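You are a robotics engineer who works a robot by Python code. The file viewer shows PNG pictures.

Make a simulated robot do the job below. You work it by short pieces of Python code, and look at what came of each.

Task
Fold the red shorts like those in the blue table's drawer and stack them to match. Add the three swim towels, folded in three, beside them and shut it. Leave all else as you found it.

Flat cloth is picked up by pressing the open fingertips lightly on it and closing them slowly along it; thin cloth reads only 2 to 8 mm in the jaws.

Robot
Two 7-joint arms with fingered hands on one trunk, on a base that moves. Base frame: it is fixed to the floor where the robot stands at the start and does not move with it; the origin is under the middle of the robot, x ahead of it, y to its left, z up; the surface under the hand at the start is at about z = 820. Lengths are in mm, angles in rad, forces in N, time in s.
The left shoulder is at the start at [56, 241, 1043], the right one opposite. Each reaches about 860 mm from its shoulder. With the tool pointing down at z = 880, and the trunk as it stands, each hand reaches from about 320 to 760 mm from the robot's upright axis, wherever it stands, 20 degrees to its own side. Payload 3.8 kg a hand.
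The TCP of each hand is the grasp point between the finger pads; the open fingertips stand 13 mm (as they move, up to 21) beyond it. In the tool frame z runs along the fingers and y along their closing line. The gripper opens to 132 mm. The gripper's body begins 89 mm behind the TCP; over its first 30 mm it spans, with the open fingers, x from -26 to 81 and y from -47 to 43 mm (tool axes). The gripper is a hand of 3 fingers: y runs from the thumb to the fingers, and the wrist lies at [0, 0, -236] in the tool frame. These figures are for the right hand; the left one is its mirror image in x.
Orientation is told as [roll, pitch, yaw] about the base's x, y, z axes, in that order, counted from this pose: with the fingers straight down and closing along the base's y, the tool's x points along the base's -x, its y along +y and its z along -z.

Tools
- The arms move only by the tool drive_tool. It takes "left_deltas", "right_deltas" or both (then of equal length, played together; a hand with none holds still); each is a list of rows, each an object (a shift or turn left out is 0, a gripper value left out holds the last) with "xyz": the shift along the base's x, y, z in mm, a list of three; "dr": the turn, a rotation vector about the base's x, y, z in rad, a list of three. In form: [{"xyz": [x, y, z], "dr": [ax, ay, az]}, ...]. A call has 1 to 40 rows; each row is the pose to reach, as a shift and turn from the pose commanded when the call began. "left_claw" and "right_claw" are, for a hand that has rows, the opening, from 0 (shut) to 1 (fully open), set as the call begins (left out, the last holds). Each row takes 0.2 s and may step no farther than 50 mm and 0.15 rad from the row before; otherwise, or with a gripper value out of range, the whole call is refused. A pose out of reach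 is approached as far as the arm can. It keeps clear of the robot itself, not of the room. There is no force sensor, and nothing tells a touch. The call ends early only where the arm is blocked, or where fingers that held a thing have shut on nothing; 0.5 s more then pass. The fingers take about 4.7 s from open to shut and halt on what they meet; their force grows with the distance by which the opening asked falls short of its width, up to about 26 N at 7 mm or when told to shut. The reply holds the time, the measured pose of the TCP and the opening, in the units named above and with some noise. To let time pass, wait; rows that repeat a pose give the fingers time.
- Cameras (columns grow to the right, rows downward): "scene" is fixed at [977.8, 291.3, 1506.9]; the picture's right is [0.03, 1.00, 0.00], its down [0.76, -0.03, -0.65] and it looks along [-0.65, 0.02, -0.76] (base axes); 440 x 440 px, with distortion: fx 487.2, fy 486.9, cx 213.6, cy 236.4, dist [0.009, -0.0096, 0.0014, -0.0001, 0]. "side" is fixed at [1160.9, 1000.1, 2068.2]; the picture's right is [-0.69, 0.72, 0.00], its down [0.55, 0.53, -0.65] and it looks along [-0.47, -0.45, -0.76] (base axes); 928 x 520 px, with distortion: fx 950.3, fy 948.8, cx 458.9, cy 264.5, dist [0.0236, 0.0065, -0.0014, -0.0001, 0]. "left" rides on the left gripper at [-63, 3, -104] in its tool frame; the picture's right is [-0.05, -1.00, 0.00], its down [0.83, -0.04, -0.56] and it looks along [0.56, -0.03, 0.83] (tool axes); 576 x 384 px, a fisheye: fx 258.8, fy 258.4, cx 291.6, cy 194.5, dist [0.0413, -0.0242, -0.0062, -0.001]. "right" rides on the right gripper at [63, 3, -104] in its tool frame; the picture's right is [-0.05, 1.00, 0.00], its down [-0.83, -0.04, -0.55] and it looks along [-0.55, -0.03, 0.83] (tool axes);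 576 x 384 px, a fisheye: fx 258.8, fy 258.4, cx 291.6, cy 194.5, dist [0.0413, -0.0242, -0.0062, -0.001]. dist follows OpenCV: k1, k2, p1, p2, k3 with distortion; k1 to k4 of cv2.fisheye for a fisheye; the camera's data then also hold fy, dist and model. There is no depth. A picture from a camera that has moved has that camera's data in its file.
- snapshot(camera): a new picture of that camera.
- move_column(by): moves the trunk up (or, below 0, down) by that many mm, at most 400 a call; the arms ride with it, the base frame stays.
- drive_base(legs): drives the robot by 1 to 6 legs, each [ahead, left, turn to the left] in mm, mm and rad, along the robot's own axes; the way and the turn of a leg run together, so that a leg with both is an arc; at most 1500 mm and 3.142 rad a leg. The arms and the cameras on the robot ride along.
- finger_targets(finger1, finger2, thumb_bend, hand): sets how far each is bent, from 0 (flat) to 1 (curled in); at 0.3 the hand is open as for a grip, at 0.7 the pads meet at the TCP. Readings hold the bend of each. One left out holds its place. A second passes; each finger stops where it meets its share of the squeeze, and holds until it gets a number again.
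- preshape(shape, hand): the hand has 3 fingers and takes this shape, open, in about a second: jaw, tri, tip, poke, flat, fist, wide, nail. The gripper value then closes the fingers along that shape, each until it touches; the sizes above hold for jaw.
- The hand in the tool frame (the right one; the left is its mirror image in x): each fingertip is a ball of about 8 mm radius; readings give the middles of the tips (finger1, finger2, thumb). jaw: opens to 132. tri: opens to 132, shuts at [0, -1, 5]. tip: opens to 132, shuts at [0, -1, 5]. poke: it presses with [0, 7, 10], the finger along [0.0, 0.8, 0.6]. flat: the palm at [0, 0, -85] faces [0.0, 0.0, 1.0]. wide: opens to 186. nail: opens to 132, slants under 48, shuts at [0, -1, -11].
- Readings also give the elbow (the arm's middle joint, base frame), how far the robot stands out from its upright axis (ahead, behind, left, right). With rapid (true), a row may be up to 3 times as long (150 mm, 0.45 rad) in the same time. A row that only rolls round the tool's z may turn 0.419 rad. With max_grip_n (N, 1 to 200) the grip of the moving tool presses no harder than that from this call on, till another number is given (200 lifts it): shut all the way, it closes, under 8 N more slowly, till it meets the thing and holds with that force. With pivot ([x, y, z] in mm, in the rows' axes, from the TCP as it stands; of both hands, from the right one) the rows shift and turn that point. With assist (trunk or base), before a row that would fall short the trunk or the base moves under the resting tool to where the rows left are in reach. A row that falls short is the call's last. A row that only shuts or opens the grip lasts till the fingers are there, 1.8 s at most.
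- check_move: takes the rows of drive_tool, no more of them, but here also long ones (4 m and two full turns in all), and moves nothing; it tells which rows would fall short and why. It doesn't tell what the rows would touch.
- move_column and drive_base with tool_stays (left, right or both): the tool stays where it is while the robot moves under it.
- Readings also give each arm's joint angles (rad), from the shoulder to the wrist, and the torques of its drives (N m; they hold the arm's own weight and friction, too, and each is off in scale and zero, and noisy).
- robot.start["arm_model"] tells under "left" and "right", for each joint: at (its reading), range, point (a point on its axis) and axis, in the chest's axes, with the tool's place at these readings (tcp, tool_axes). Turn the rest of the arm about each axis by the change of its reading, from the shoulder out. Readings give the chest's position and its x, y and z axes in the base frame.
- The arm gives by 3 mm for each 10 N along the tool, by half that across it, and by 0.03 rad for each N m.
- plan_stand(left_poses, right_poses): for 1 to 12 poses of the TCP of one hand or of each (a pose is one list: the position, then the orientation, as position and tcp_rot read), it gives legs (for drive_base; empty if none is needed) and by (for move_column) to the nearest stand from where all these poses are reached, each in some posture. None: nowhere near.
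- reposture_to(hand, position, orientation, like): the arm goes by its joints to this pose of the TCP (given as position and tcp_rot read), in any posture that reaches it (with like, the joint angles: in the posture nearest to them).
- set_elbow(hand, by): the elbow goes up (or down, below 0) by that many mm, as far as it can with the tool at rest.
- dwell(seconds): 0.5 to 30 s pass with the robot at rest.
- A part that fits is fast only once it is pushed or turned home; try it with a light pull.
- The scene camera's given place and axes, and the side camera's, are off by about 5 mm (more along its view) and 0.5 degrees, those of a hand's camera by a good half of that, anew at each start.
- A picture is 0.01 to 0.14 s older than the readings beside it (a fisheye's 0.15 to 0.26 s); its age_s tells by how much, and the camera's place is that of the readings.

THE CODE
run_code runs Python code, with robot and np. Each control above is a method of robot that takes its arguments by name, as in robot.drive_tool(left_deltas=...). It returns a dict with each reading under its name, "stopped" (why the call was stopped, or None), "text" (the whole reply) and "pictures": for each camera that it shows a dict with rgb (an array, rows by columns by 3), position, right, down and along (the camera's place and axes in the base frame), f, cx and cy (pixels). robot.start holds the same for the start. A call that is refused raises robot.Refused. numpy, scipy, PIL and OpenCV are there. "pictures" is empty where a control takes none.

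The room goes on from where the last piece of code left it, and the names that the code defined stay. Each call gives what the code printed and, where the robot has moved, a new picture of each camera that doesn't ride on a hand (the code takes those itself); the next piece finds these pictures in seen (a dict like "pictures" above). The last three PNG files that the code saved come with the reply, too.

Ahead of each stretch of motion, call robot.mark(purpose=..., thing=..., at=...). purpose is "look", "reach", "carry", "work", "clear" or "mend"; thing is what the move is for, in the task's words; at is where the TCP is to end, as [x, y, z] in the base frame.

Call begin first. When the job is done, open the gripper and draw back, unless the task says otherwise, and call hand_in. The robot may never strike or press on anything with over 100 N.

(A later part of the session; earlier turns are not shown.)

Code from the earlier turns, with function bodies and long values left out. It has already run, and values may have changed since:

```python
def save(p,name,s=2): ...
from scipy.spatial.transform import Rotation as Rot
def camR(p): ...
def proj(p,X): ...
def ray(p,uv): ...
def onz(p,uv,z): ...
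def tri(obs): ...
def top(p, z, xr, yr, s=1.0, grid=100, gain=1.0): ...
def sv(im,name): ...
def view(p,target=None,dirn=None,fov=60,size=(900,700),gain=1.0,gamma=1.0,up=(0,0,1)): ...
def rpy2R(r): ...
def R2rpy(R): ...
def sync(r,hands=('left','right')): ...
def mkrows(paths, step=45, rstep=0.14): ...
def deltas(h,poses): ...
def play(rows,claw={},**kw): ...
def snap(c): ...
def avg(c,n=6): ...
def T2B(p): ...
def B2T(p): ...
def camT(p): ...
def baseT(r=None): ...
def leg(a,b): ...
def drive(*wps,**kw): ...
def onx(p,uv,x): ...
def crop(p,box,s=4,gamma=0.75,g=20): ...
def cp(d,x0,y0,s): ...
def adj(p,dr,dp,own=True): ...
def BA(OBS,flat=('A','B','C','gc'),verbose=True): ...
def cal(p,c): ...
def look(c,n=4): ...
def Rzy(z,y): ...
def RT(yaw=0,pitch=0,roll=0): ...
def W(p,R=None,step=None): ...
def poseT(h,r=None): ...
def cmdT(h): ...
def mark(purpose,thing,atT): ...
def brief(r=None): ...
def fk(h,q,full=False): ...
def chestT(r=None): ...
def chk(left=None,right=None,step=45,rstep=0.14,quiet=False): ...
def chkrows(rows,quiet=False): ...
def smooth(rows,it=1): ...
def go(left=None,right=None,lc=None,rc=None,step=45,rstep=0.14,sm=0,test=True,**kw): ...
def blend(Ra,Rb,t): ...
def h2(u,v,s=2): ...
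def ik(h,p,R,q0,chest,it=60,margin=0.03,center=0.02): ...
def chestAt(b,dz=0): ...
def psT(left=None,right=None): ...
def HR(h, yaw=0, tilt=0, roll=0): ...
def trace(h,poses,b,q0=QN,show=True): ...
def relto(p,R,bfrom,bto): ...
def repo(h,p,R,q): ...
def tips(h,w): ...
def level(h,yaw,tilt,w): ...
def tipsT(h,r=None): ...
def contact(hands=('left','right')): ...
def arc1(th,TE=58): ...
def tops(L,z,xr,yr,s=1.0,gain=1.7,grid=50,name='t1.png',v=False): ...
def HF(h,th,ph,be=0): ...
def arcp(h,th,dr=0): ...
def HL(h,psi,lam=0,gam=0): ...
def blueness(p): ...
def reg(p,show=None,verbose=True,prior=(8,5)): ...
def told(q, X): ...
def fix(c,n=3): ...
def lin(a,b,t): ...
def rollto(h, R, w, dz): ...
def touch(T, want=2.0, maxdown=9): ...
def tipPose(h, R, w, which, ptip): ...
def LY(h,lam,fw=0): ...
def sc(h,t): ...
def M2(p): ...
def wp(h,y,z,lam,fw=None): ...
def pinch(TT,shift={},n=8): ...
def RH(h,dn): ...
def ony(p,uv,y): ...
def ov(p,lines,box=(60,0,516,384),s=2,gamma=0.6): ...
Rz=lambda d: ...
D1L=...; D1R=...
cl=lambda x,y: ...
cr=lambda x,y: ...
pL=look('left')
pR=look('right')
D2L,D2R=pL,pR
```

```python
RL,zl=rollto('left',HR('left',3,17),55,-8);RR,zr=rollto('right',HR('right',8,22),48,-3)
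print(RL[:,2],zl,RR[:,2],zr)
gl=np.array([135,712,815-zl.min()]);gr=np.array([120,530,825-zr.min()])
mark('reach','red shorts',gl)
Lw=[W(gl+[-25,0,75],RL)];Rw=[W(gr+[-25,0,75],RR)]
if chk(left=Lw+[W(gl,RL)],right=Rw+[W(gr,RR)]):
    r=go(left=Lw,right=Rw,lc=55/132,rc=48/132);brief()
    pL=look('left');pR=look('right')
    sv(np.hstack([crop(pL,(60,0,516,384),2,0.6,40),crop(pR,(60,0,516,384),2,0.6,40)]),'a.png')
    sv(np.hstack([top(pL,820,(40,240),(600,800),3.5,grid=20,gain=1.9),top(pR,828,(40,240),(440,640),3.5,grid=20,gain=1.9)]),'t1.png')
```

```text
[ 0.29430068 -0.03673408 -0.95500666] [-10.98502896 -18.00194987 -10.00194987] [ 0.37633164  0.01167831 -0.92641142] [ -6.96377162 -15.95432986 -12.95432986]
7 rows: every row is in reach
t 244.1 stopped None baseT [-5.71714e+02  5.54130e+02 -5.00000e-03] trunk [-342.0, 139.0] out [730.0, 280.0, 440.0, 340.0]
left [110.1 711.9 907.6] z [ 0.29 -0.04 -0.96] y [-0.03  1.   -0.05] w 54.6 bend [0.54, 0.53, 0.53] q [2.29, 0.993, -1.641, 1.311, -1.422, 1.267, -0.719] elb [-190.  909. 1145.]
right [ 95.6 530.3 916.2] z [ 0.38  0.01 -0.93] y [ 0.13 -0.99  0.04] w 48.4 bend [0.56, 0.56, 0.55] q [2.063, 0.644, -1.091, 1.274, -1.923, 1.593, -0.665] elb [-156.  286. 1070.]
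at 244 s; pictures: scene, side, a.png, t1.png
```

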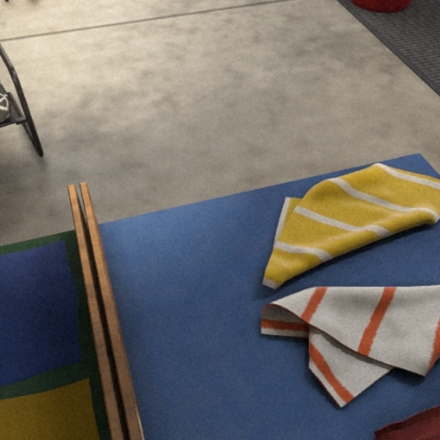

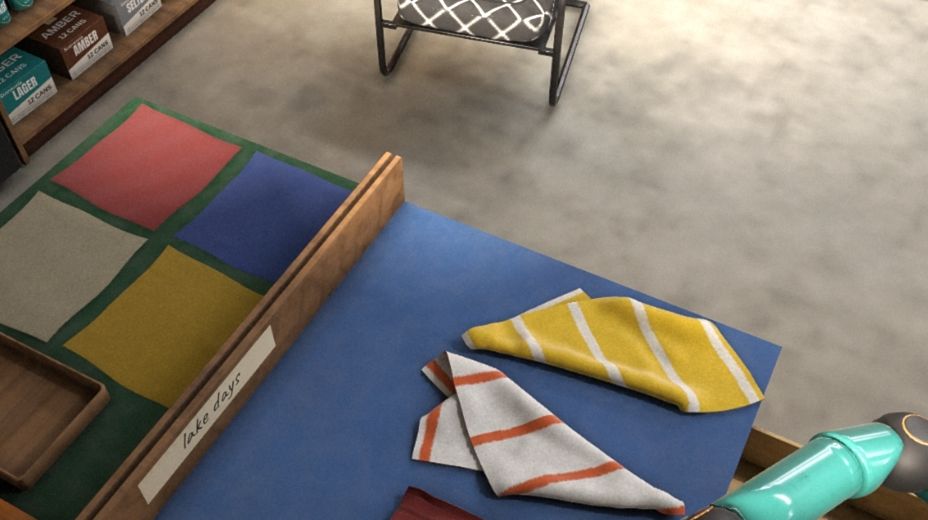

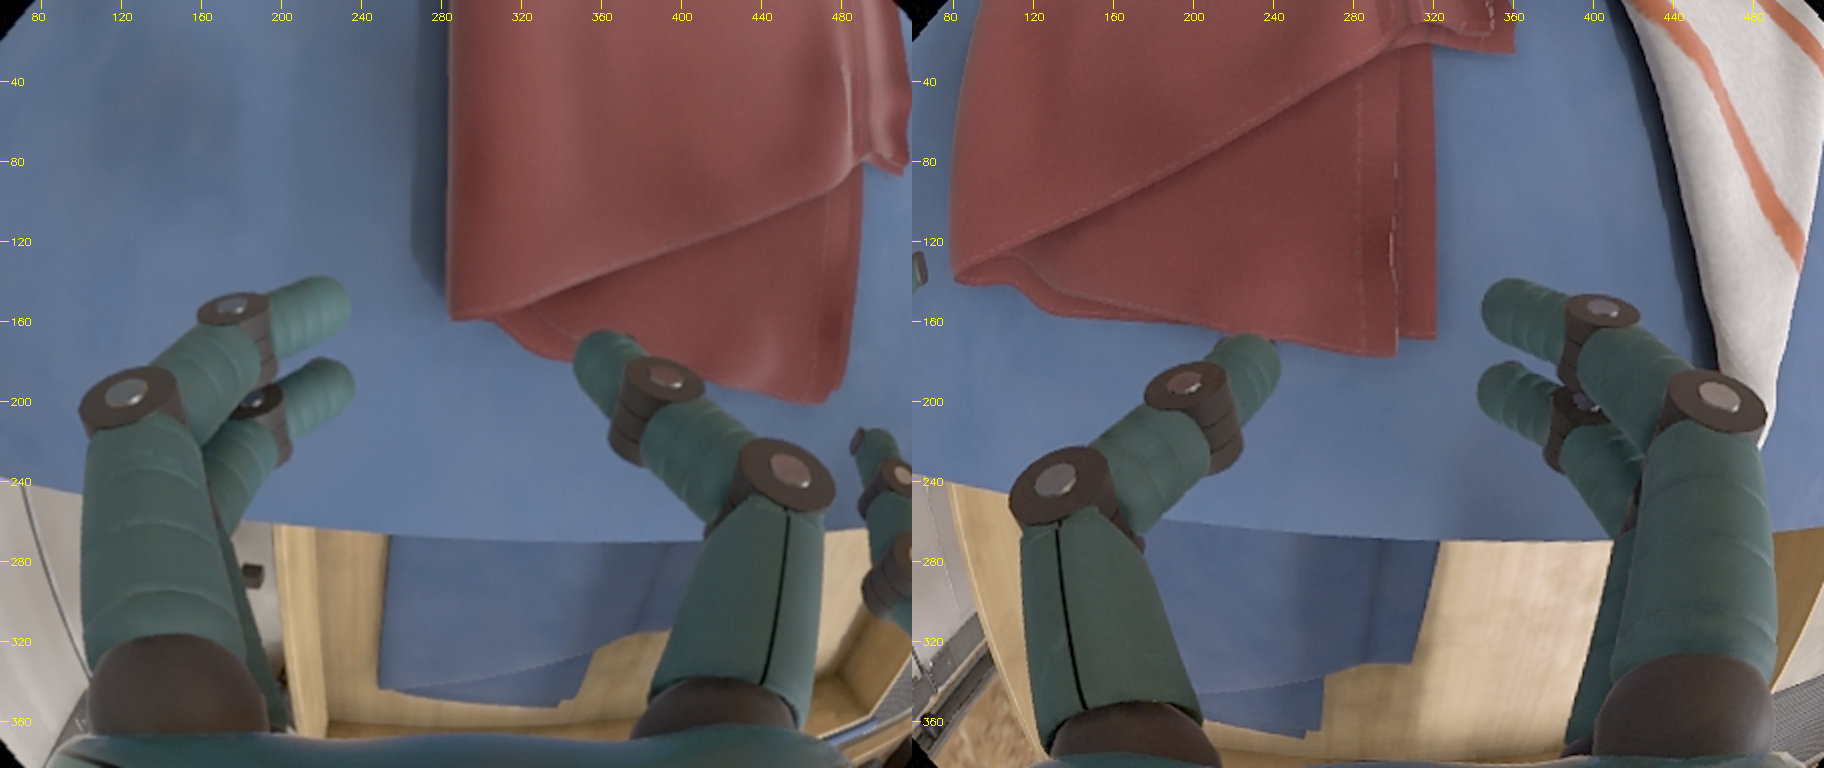

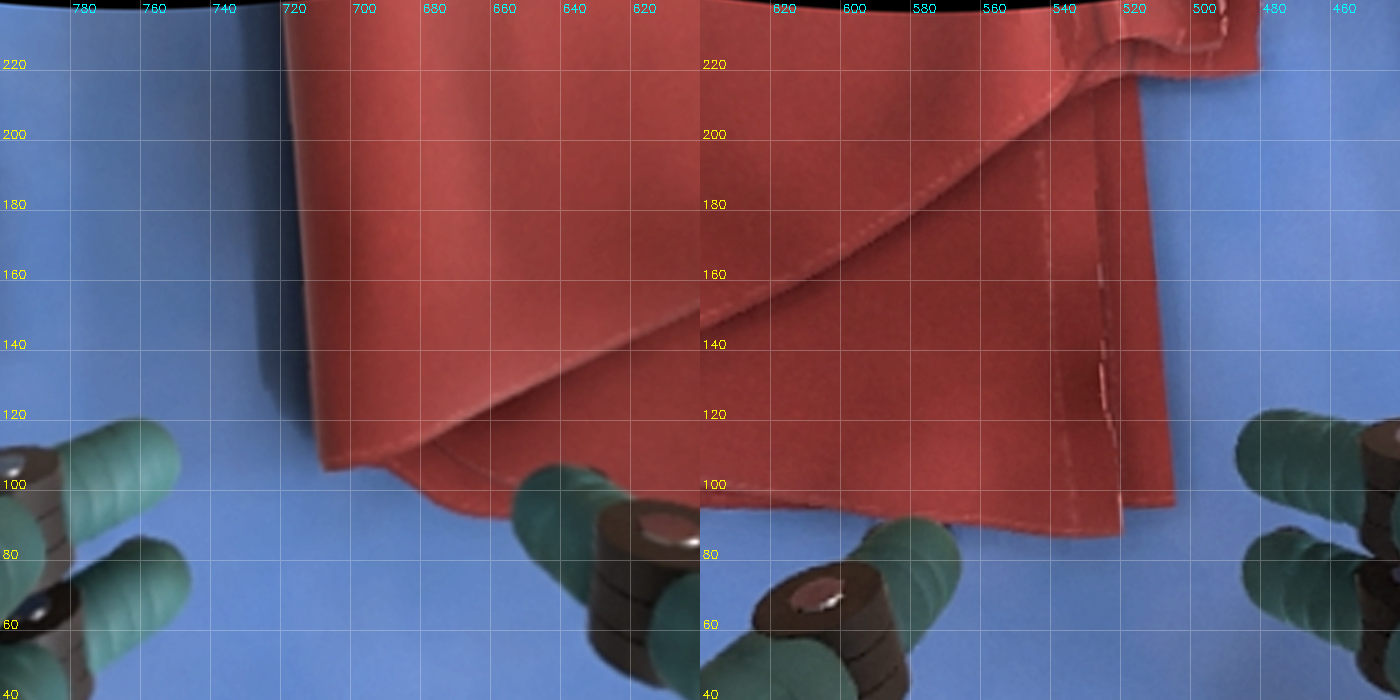

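```python
print('fold corner',tri([(pL,cl(452,320)),(pR,cr(955,278))]),'hem',tri([(pL,cl(826,403)),(pR,cr(1396,355))]))
RL,zl=rollto('left',HR('left',4,16),46,-9);RR,zr=rollto('right',HR('right',6,21),48,-3)
TT={'left':[np.array([141,703,816-zl.min()]),RL],'right':[np.array([118,529,825-zr.min()]),RR]}
mark('reach','red shorts',TT['left'][0])
r=go(left=[W(TT['left'][0]+[-3,0,30],RL),W(TT['left'][0],RL,14)],right=[W(TT['right'][0]+[-3,0,30],RR),W(TT['right'][0],RR,14)],lc=46/132)
contact()
pL=look('left');pR=look('right')
sv(np.hstack([crop(pL,(140,40,440,300),3,0.6,40),crop(pR,(140,40,440,300),3,0.6,40)]),'a.png')
```

```text
fold corner (array([112.09878239, 708.67068138, 854.89333092]), [0.9096392800504919, 0.9096392800504843]) hem (array([ 87.2376921 , 520.04749208, 835.73009056]), [1.4496611701985092, 1.449661170198535])
left err [1.1 0.  0. ] rot [-0.004 -0.002 -0.005] tipz [822.6 815.2 824. ] tips [[-12.1, 30.6, 4.9], [12.2, 31.1, 5.5], [0.3, -31.8, 5.1]] w 45.0 tau [17.22, 4.14, 5.58, -1.6, -0.14, -0.24, -0.01]
right err [ 0.8 -0.3  0.5] rot [ 0.006 -0.001  0.001] tipz [834.  825.  827.6] tips [[11.8, 32.0, 4.9], [-11.7, 32.3, 5.5], [-0.1, -33.8, 5.1]] w 47.5 tau [12.91, 4.46, 6.69, 0.87, -0.35, 0.01, -0.01]
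at 246 s; pictures: scene, side, a.png
```

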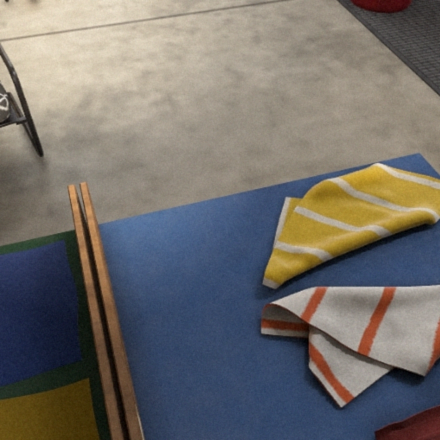

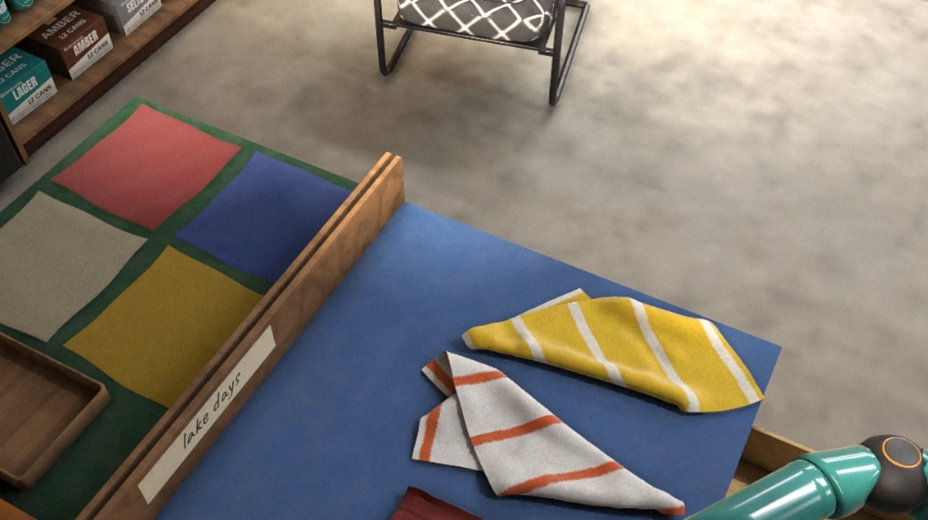

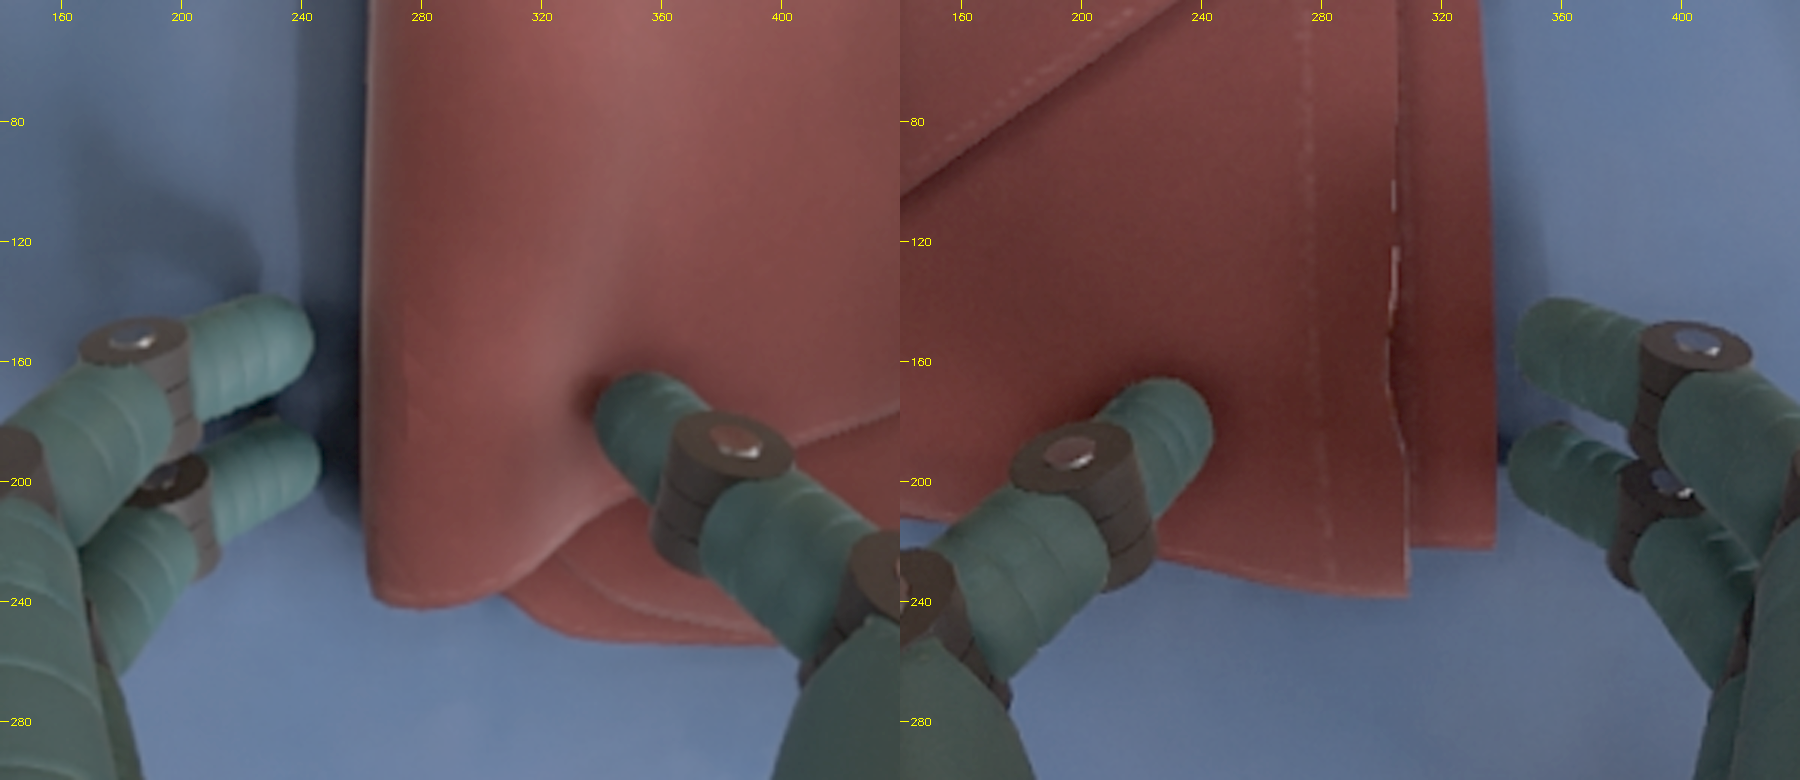

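```python
touch(TT)
pinch(TT,{'left':[1,-17,0],'right':[-2,18,0]},n=9)
contact()
pL=look('left');pR=look('right')
sv(np.hstack([crop(pL,(140,40,440,300),3,0.6,40),crop(pR,(140,40,440,300),3,0.6,40)]),'a.png')
```

```text
{'left': (array([141. , 703. , 831.4]), np.float64(1.9)), 'right': (array([118. , 529. , 837.9]), np.float64(2.1))}
left err [1.1 0.7 2.2] rot [-0.004 -0.003 -0.005] tipz [821.8 815.  822.3] tips [[-11.7, 15.1, 6.1], [12.1, 14.2, 6.4], [0.0, -18.4, 5.0]] w 11.2 tau [15.41, 2.59, 5.3, -1.19, 0.08, -0.34, -0.02]
right err [ 0.8 -0.9  3.5] rot [ 0.005 -0.005  0.   ] tipz [831.4 824.1 828.9] tips [[12.0, 6.6, 7.0], [-12.0, 14.3, 5.8], [-0.4, -11.1, 4.3]] w 0.5 tau [11.47, 2.85, 4.5, 1.08, 0.49, 0.29, 0.0]
at 250 s; pictures: scene, side, a.png
```

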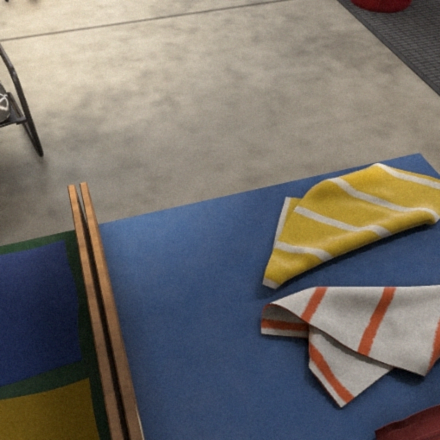

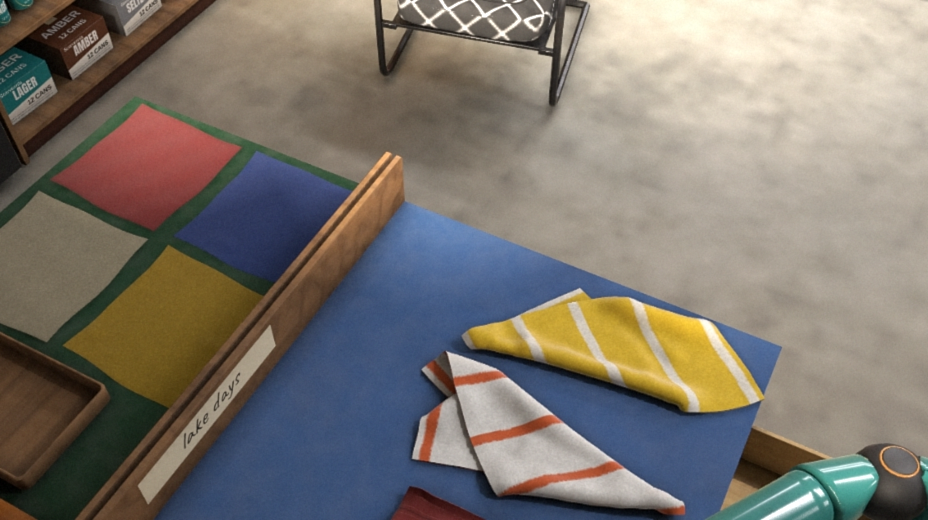

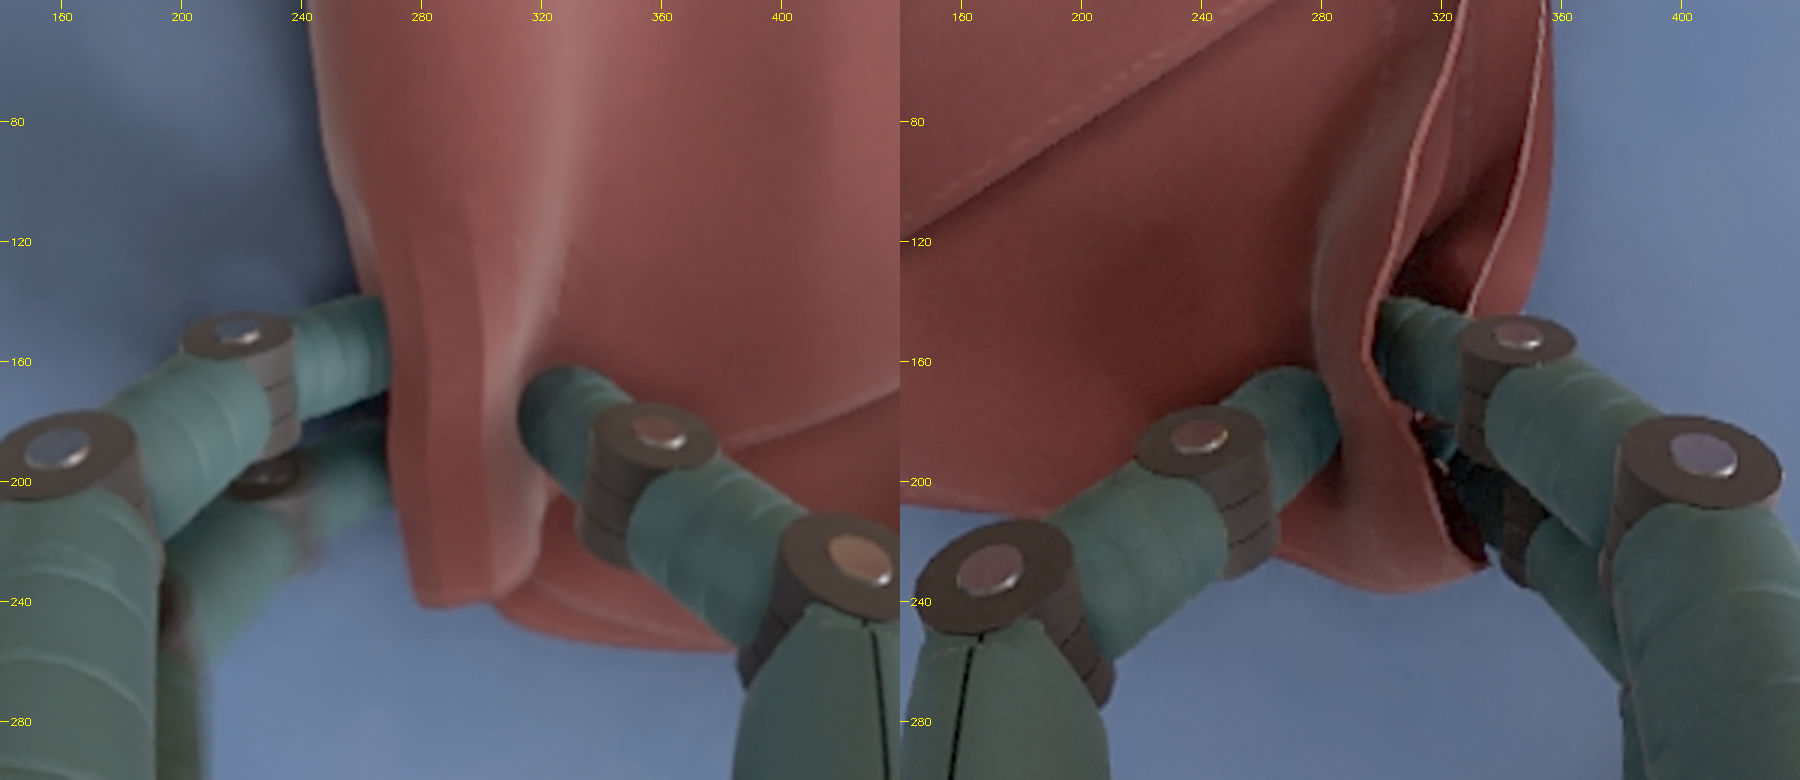

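```python
G0={h:(cmdT(h)[0].copy(),cmdT(h)[1].copy()) for h in ('left','right')}
def land(h,ang=-6):
    c0,c1={'left':((250,720),(-138,725)),'right':((254,729),(-135,732))}[h]
    v=Rz(ang)[:2,:2]@(G0[h][0][:2]-c0)+c1;return v
print(G0['left'][0],G0['right'][0],land('left'),land('right'))
def sh(h,back,z,f,tilt):
    # back: how far short of the landing, f: share of the turn done
    u=Rz(-2.5)[:2,0];e=land(h)+u*back
    mid0=(G0['left'][0][:2]+G0['right'][0][:2])/2;mid1=(land('left')+land('right'))/2+u*back
    off=Rz(-6*f)[:2,:2]@(G0[h][0][:2]-mid0)
    if f<1: e=np.array([mid1[0],mid0[1]+(mid1[1]-mid0[1])*f])+off
    t0={'left':16,'right':21}[h]
    R=Rz(-6*f)@Rot.from_euler('y',t0-tilt,degrees=True).as_matrix()@G0[h][1]
    return np.r_[e,z+{'left':-5,'right':3}[h]],R
mark('carry','red shorts',np.r_[land('right'),715])
P=lambda back,z,f,tilt,st:{h:W(*sh(h,back,z,f,tilt),st) for h in ('left','right')}
seq=[P(375,855,0.15,18,15),P(240,852,1,16,25)]
r=go(left=[s['left'] for s in seq],right=[s['right'] for s in seq]);brief()
pL=look('left');pR=look('right')
sv(np.hstack([crop(pL,(60,0,516,384),2,0.6,40),crop(pR,(60,0,516,384),2,0.6,40)]),'a.png')
```

```text
[142.         686.         831.38947627] [116.         547.         837.88327976] [-248.96233245  702.47532959] [-291.26820188  565.42194297]
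t 251.8 stopped None baseT [-5.71618e+02  5.54103e+02 -5.00000e-03] trunk [-342.0, 139.0] out [610.0, 280.0, 480.0, 340.0]
left [ -8.3 692.  846.6] z [ 0.27 -0.09 -0.96] y [ 0.06  1.   -0.08] w 9.5 bend [0.7, 0.71, 0.66] q [2.271, 1.183, -1.71, 1.895, -1.564, 1.117, -0.4] elb [-220.  963. 1144.]
right [-50.5 553.8 854.5] z [ 0.27 -0.03 -0.96] y [-0.01 -1.    0.03] w 0.0 bend [0.72, 0.72, 0.68] q [1.955, 0.667, -1.126, 1.778, -1.868, 1.74, -0.084] elb [-157.  270. 1036.]
Traceback (most recent call last):
  File "code113", line 19, in <module>
    pL=look('left');pR=look('right')
  File "code15", line 4, in look
    def look(c,n=4): return cal(avg(c,n),c)
                                ~~~^^^^^
  File "code7", line 6, in avg
    P[c]=p;return p
    ~^^^
TypeError: 'function' object does not support item assignment
at 252 s; pictures: scene, side
```

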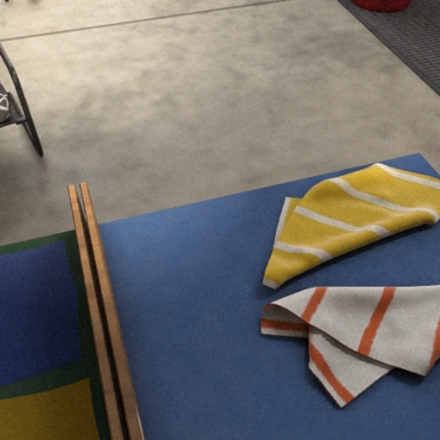

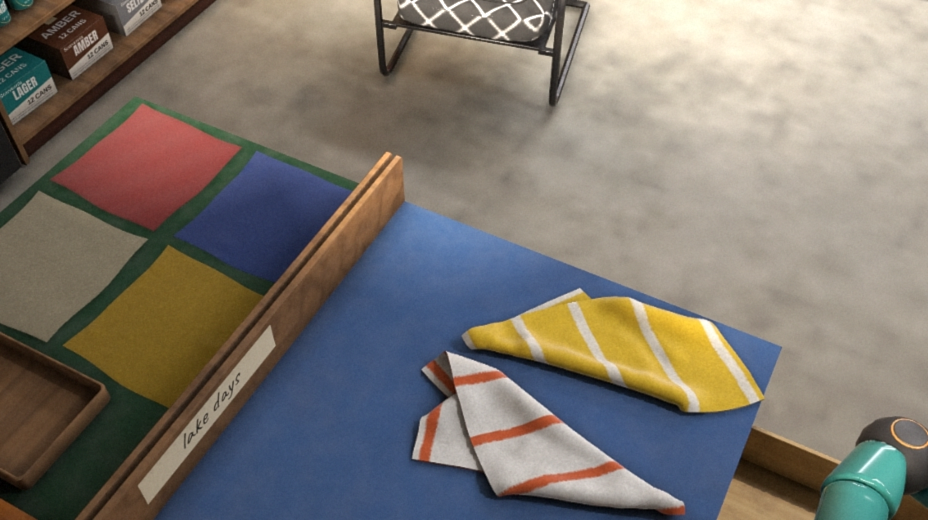

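```python
PSH=P;P={}
def both(g=0.6):
    global pL,pR
    pL=look('left');pR=look('right')
    sv(np.hstack([crop(pL,(60,0,516,384),2,g,40),crop(pR,(60,0,516,384),2,g,40)]),'a.png')
both()
tops([pL,pR],828,(-100,200),(420,800),s=2,gain=1.9)
```

```text
at 252 s; pictures: a.png, t1.png
```

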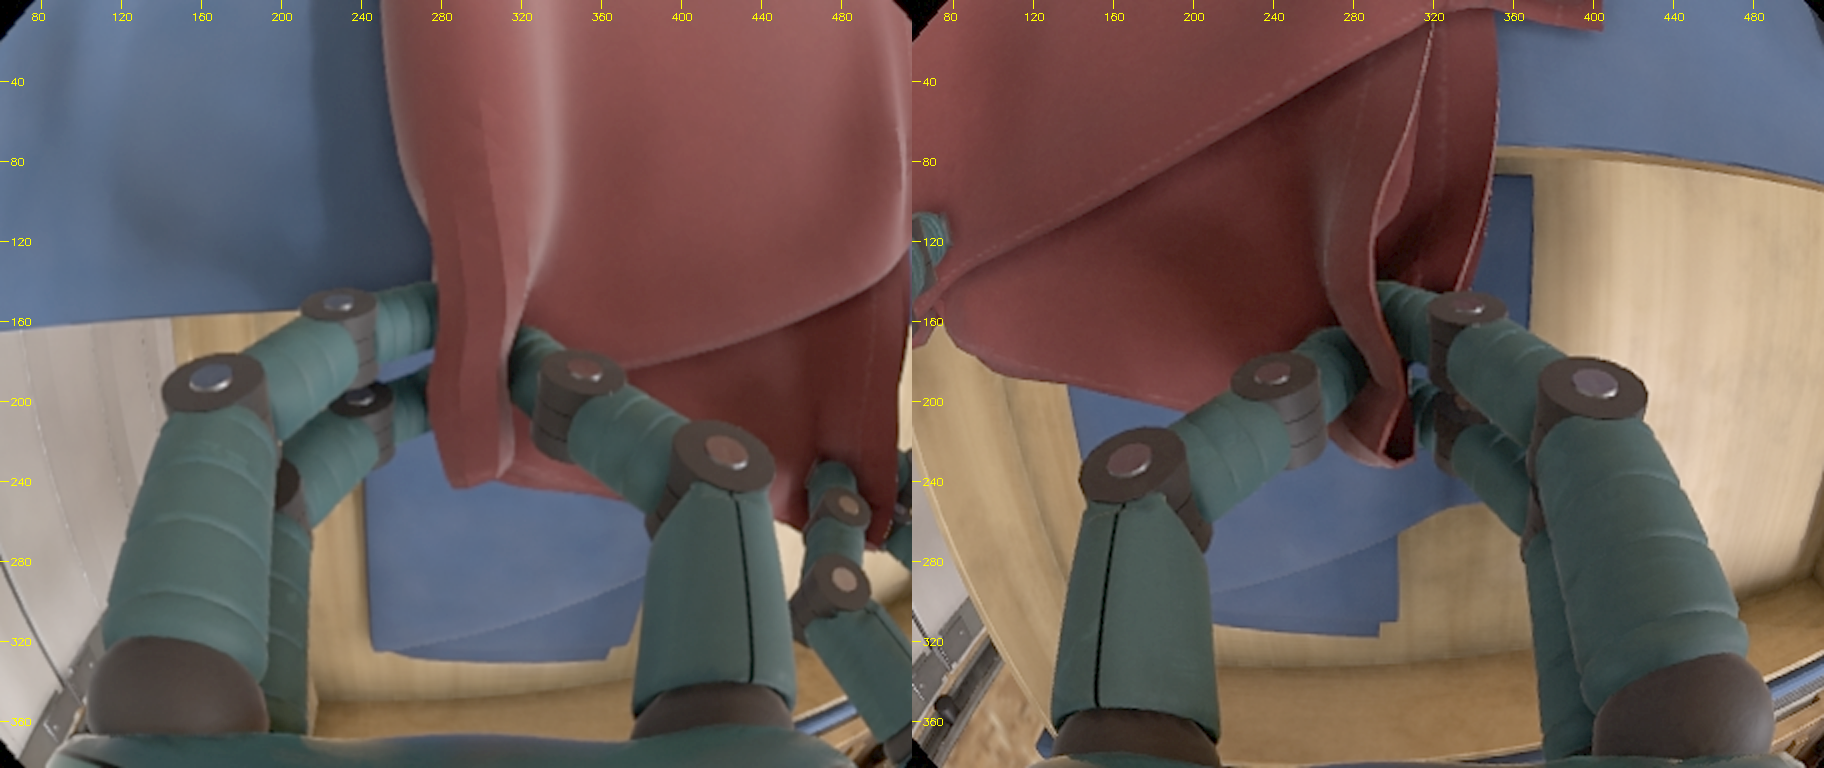

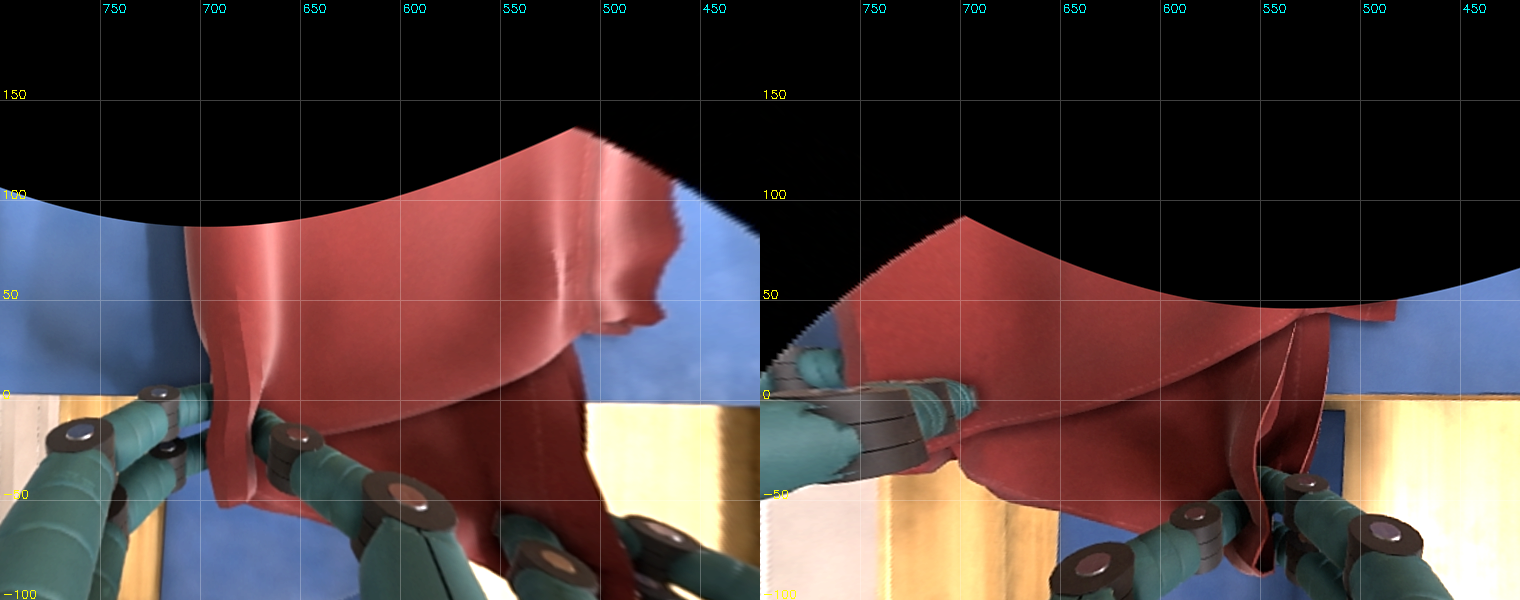

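```python
seq=[PSH(170,835,1,14,22),PSH(95,775,1,12,18)]
fin=[PSH(30,735,1,10,15),PSH(0,722,1,9,10)]
if chk(left=[s['left'] for s in seq+fin],right=[s['right'] for s in seq+fin]):
    r=go(left=[s['left'] for s in seq],right=[s['right'] for s in seq]);brief();both()
```

```text
20 rows: left hand would fall short: row 17, 18, 19, 20 (row 17: joint 3, 4 at its end (1 is at the shoulder); short by 6.0 mm and 0.0 rad; another posture of the arm reaches the last pose)
at 252 s; pictures: scene, side
```

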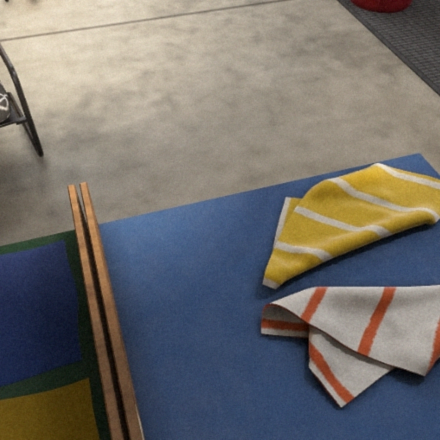

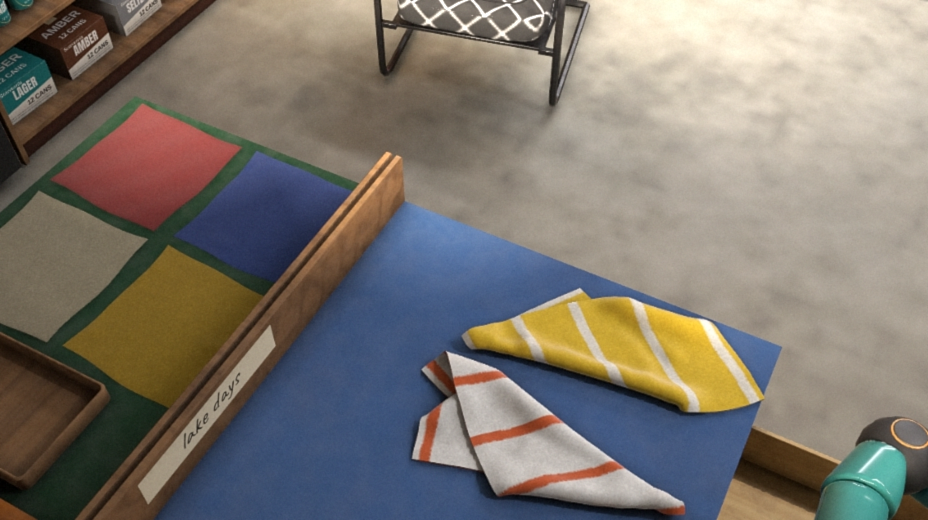

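```python
def P2(back,z,tl,tr,st): return {'left':W(*sh('left',back,z,1,tl),st),'right':W(*sh('right',back,z,1,tr),st)}
seq=[P2(170,835,12,14,22),P2(95,775,7,10,18)]
fin=[P2(30,735,3,7,15),P2(0,722,0,5,10)]
if chk(left=[s['left'] for s in seq+fin],right=[s['right'] for s in seq+fin]):
    r=go(left=[s['left'] for s in seq],right=[s['right'] for s in seq]);brief();both()
```

```text
20 rows: every row is in reach
t 254.5 stopped None baseT [-5.71618e+02  5.54103e+02 -5.00000e-03] trunk [-342.0, 139.0] out [490.0, 280.0, 510.0, 340.0]
left [-152.7  698.4  769.8] z [ 0.12 -0.08 -0.99] y [ 0.05  1.   -0.07] w 9.5 bend [0.7, 0.71, 0.66] q [2.18, 1.253, -1.789, 2.307, -1.714, 1.089, -0.061] elb [-230.  987. 1120.]
right [-195.8  560.9  777.7] z [ 0.17 -0.02 -0.98] y [-0.01 -1.    0.02] w 0.0 bend [0.72, 0.72, 0.69] q [1.855, 0.613, -1.258, 2.157, -1.864, 1.719, 0.347] elb [-160.  276.  993.]
at 255 s; pictures: scene, side, a.png
```

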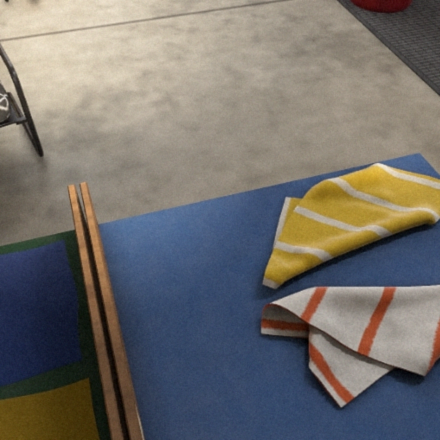

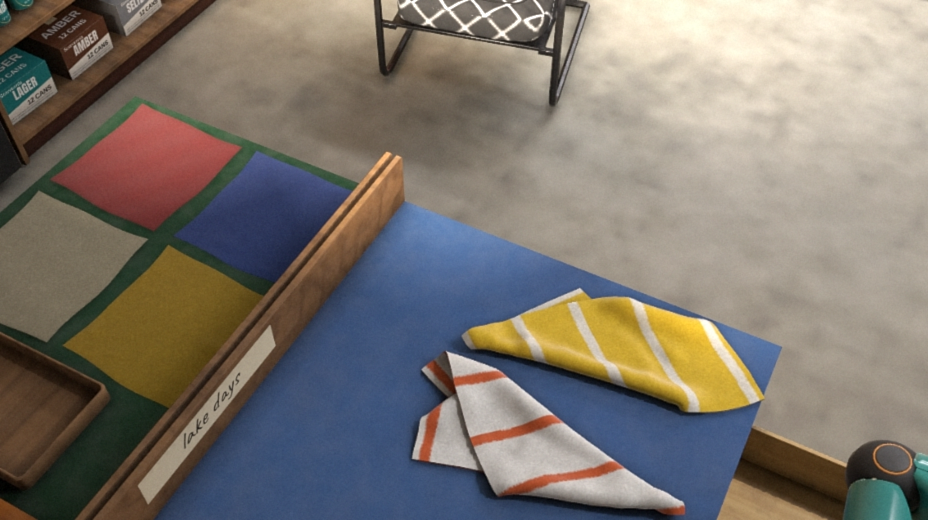

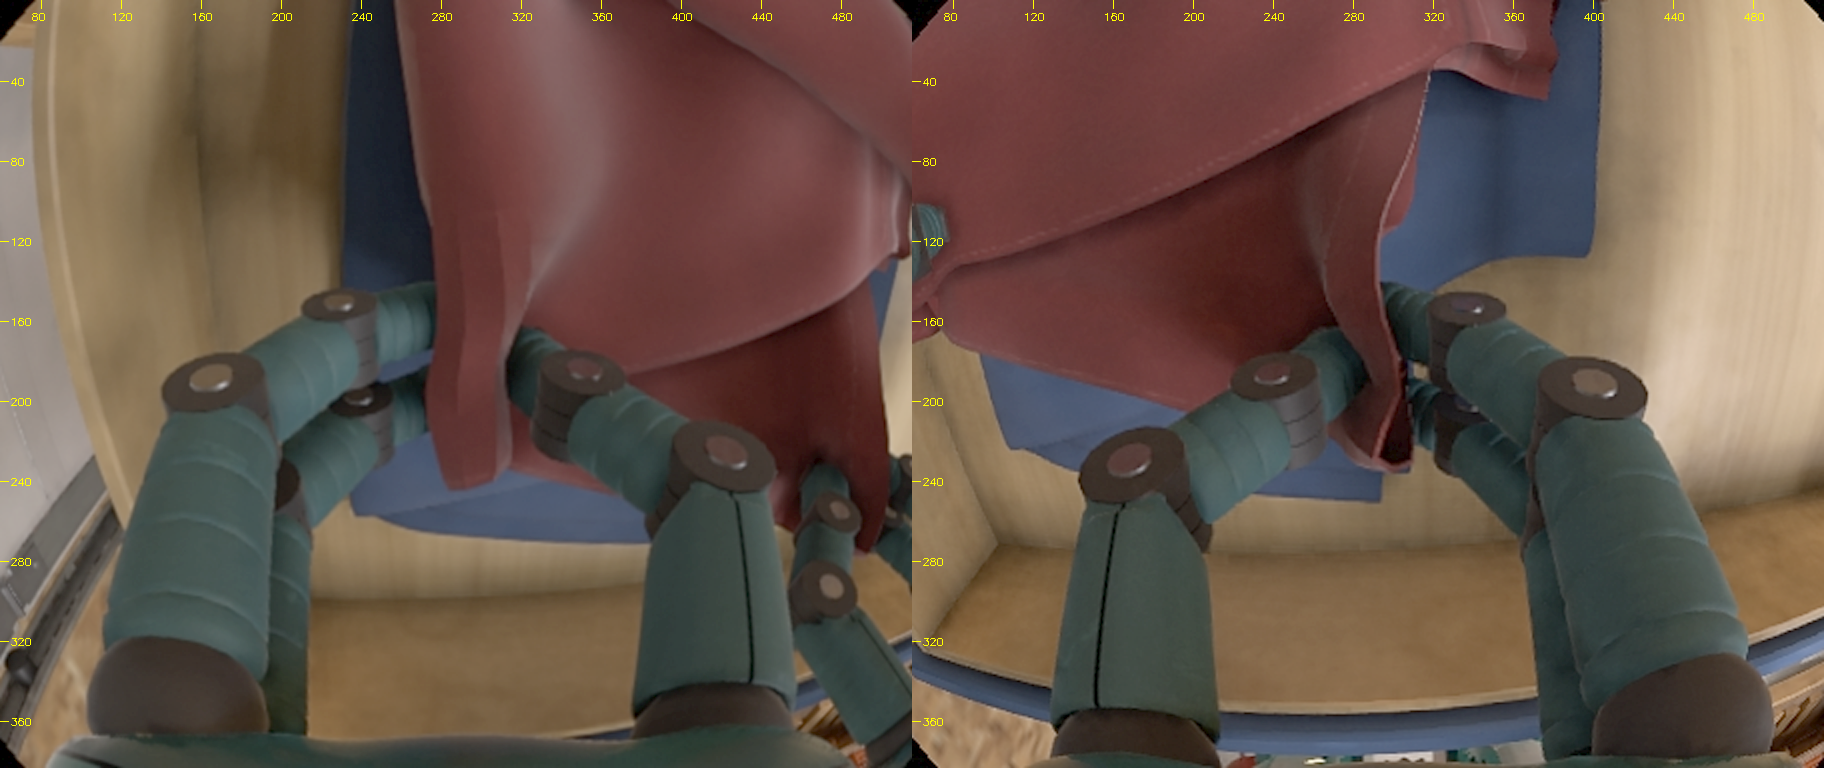

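```python
fin=[P2(35,748,3,7,15),P2(0,724,0,5,10)]
r=go(left=[s['left'] for s in fin],right=[s['right'] for s in fin]);brief();contact();both()
```

```text
t 257.5 stopped None baseT [-5.71522e+02  5.54076e+02 -5.00000e-03] trunk [-342.0, 139.0] out [480.0, 280.0, 510.0, 320.0]
left [-246.4  702.5  720.1] z [ 0.01 -0.06 -1.  ] y [ 0.04  1.   -0.06] w 9.6 bend [0.7, 0.71, 0.66] q [2.065, 1.199, -1.874, 2.494, -1.897, 1.075, 0.19] elb [-219.  982. 1091.]
right [-289.7  564.8  726.2] z [ 0.09 -0.01 -1.  ] y [-0.01 -1.    0.01] w 0.0 bend [0.72, 0.72, 0.68] q [1.737, 0.489, -1.37, 2.295, -1.962, 1.726, 0.59] elb [-171.  304.  942.]
left err [ 2.5 -0.   1.1] rot [ 0.001 -0.008  0.002] tipz [708.4 707.1 709.6] tips [[-11.9, 9.2, 3.3], [11.5, 6.4, 4.5], [0.4, -14.3, 3.3]] w 9.6 tau [7.57, 2.46, 2.37, 2.53, 0.6, 0.09, 0.0]
right err [ 1.6 -0.6 -0.8] rot [ 0.001 -0.003 -0.004] tipz [714.3 712.7 714. ] tips [[12.3, 1.3, 5.1], [-12.1, 1.3, 4.4], [0.6, -10.7, 4.2]] w 0.0 tau [8.24, 1.34, 6.2, 2.19, 0.26, -0.05, -0.02]
at 258 s; pictures: scene, side, a.png
```

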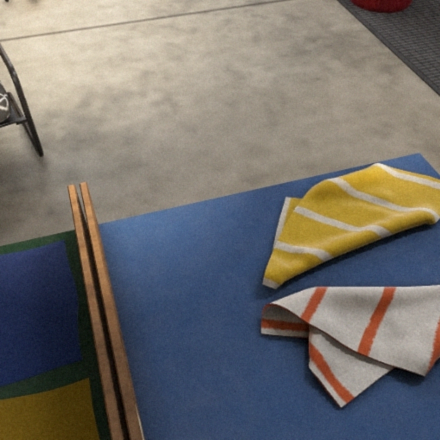

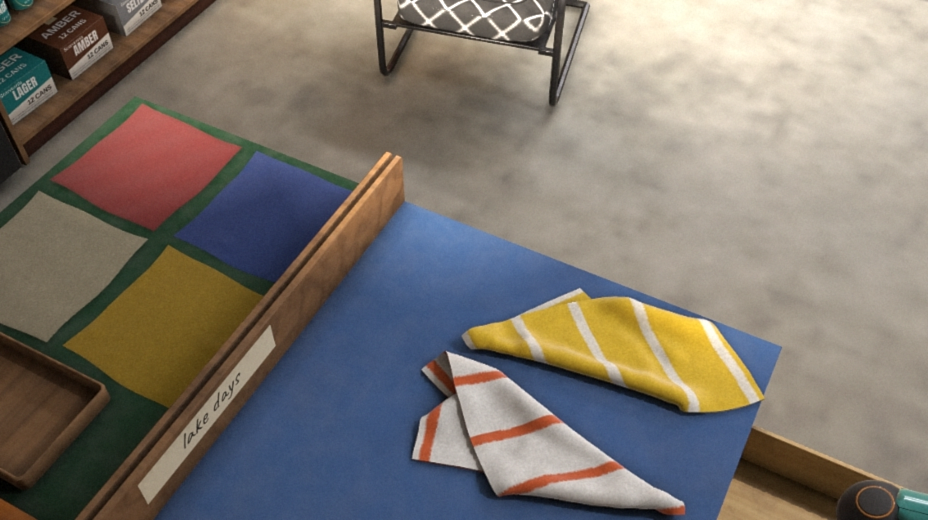

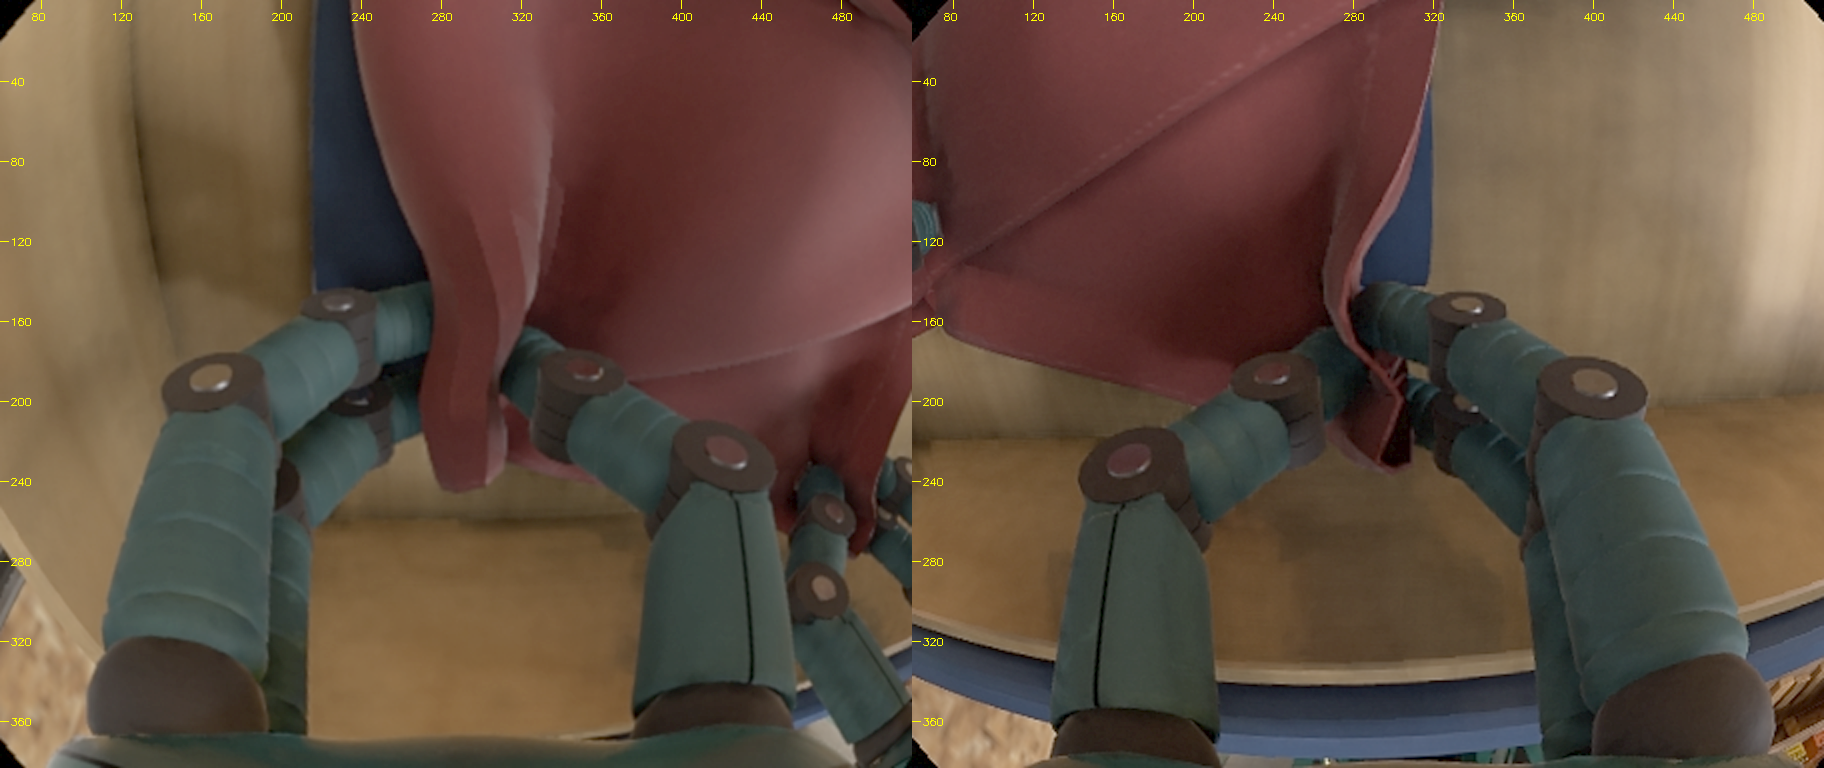

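```python
mark('clear','red shorts',[-170,640,950])
pl,Rl=cmdT('left');pr,Rr=cmdT('right')
rows={'left':[W(pl+[1,3*(i+1),0],Rl) for i in range(5)],'right':[W(pr+[1,-3.4*(i+1),-1*(i+1)],Rr) for i in range(5)]}
Lw=[W(pl+[12,22,45],Rl,20),W([-150,715,860],HR('left',0,15)),W([-80,700,980],HR('left',0,30))]
Rw=[W(pr+[10,-27,40],Rr,20),W([-180,480,860],HR('right',0,15)),W([-110,400,980],HR('right',15,32))]
if chk(left=[rows['left'][-1]]+Lw,right=[rows['right'][-1]]+Rw):
    play(rows,{'left':0.3,'right':0.25})
    r=go(left=Lw,right=Rw,sm=1);brief();both(0.7)
    tops([pL,pR],712,(-380,60),(420,840),s=1.8,gain=1.5)
```

```text
12 rows: every row is in reach
t 261.7 stopped None baseT [-5.71618e+02  5.54103e+02 -5.00000e-03] trunk [-342.0, 139.0] out [520.0, 280.0, 510.0, 540.0]
left [-78.9 699.9 979.6] z [ 0.5  -0.   -0.87] y [0. 1. 0.] w 39.1 bend [0.58, 0.58, 0.59] q [2.595, 1.335, -1.637, 2.255, -1.592, 1.368, -0.094] elb [-275.  988. 1210.]
right [-108.7  398.7  980.4] z [ 0.51  0.14 -0.85] y [ 0.26 -0.97 -0.  ] w 34.7 bend [0.6, 0.6, 0.59] q [1.983, 1.403, -0.878, 2.381, -1.632, 1.559, -0.367] elb [-273.   79. 1115.]
at 262 s; pictures: scene, side, a.png, t1.png
```

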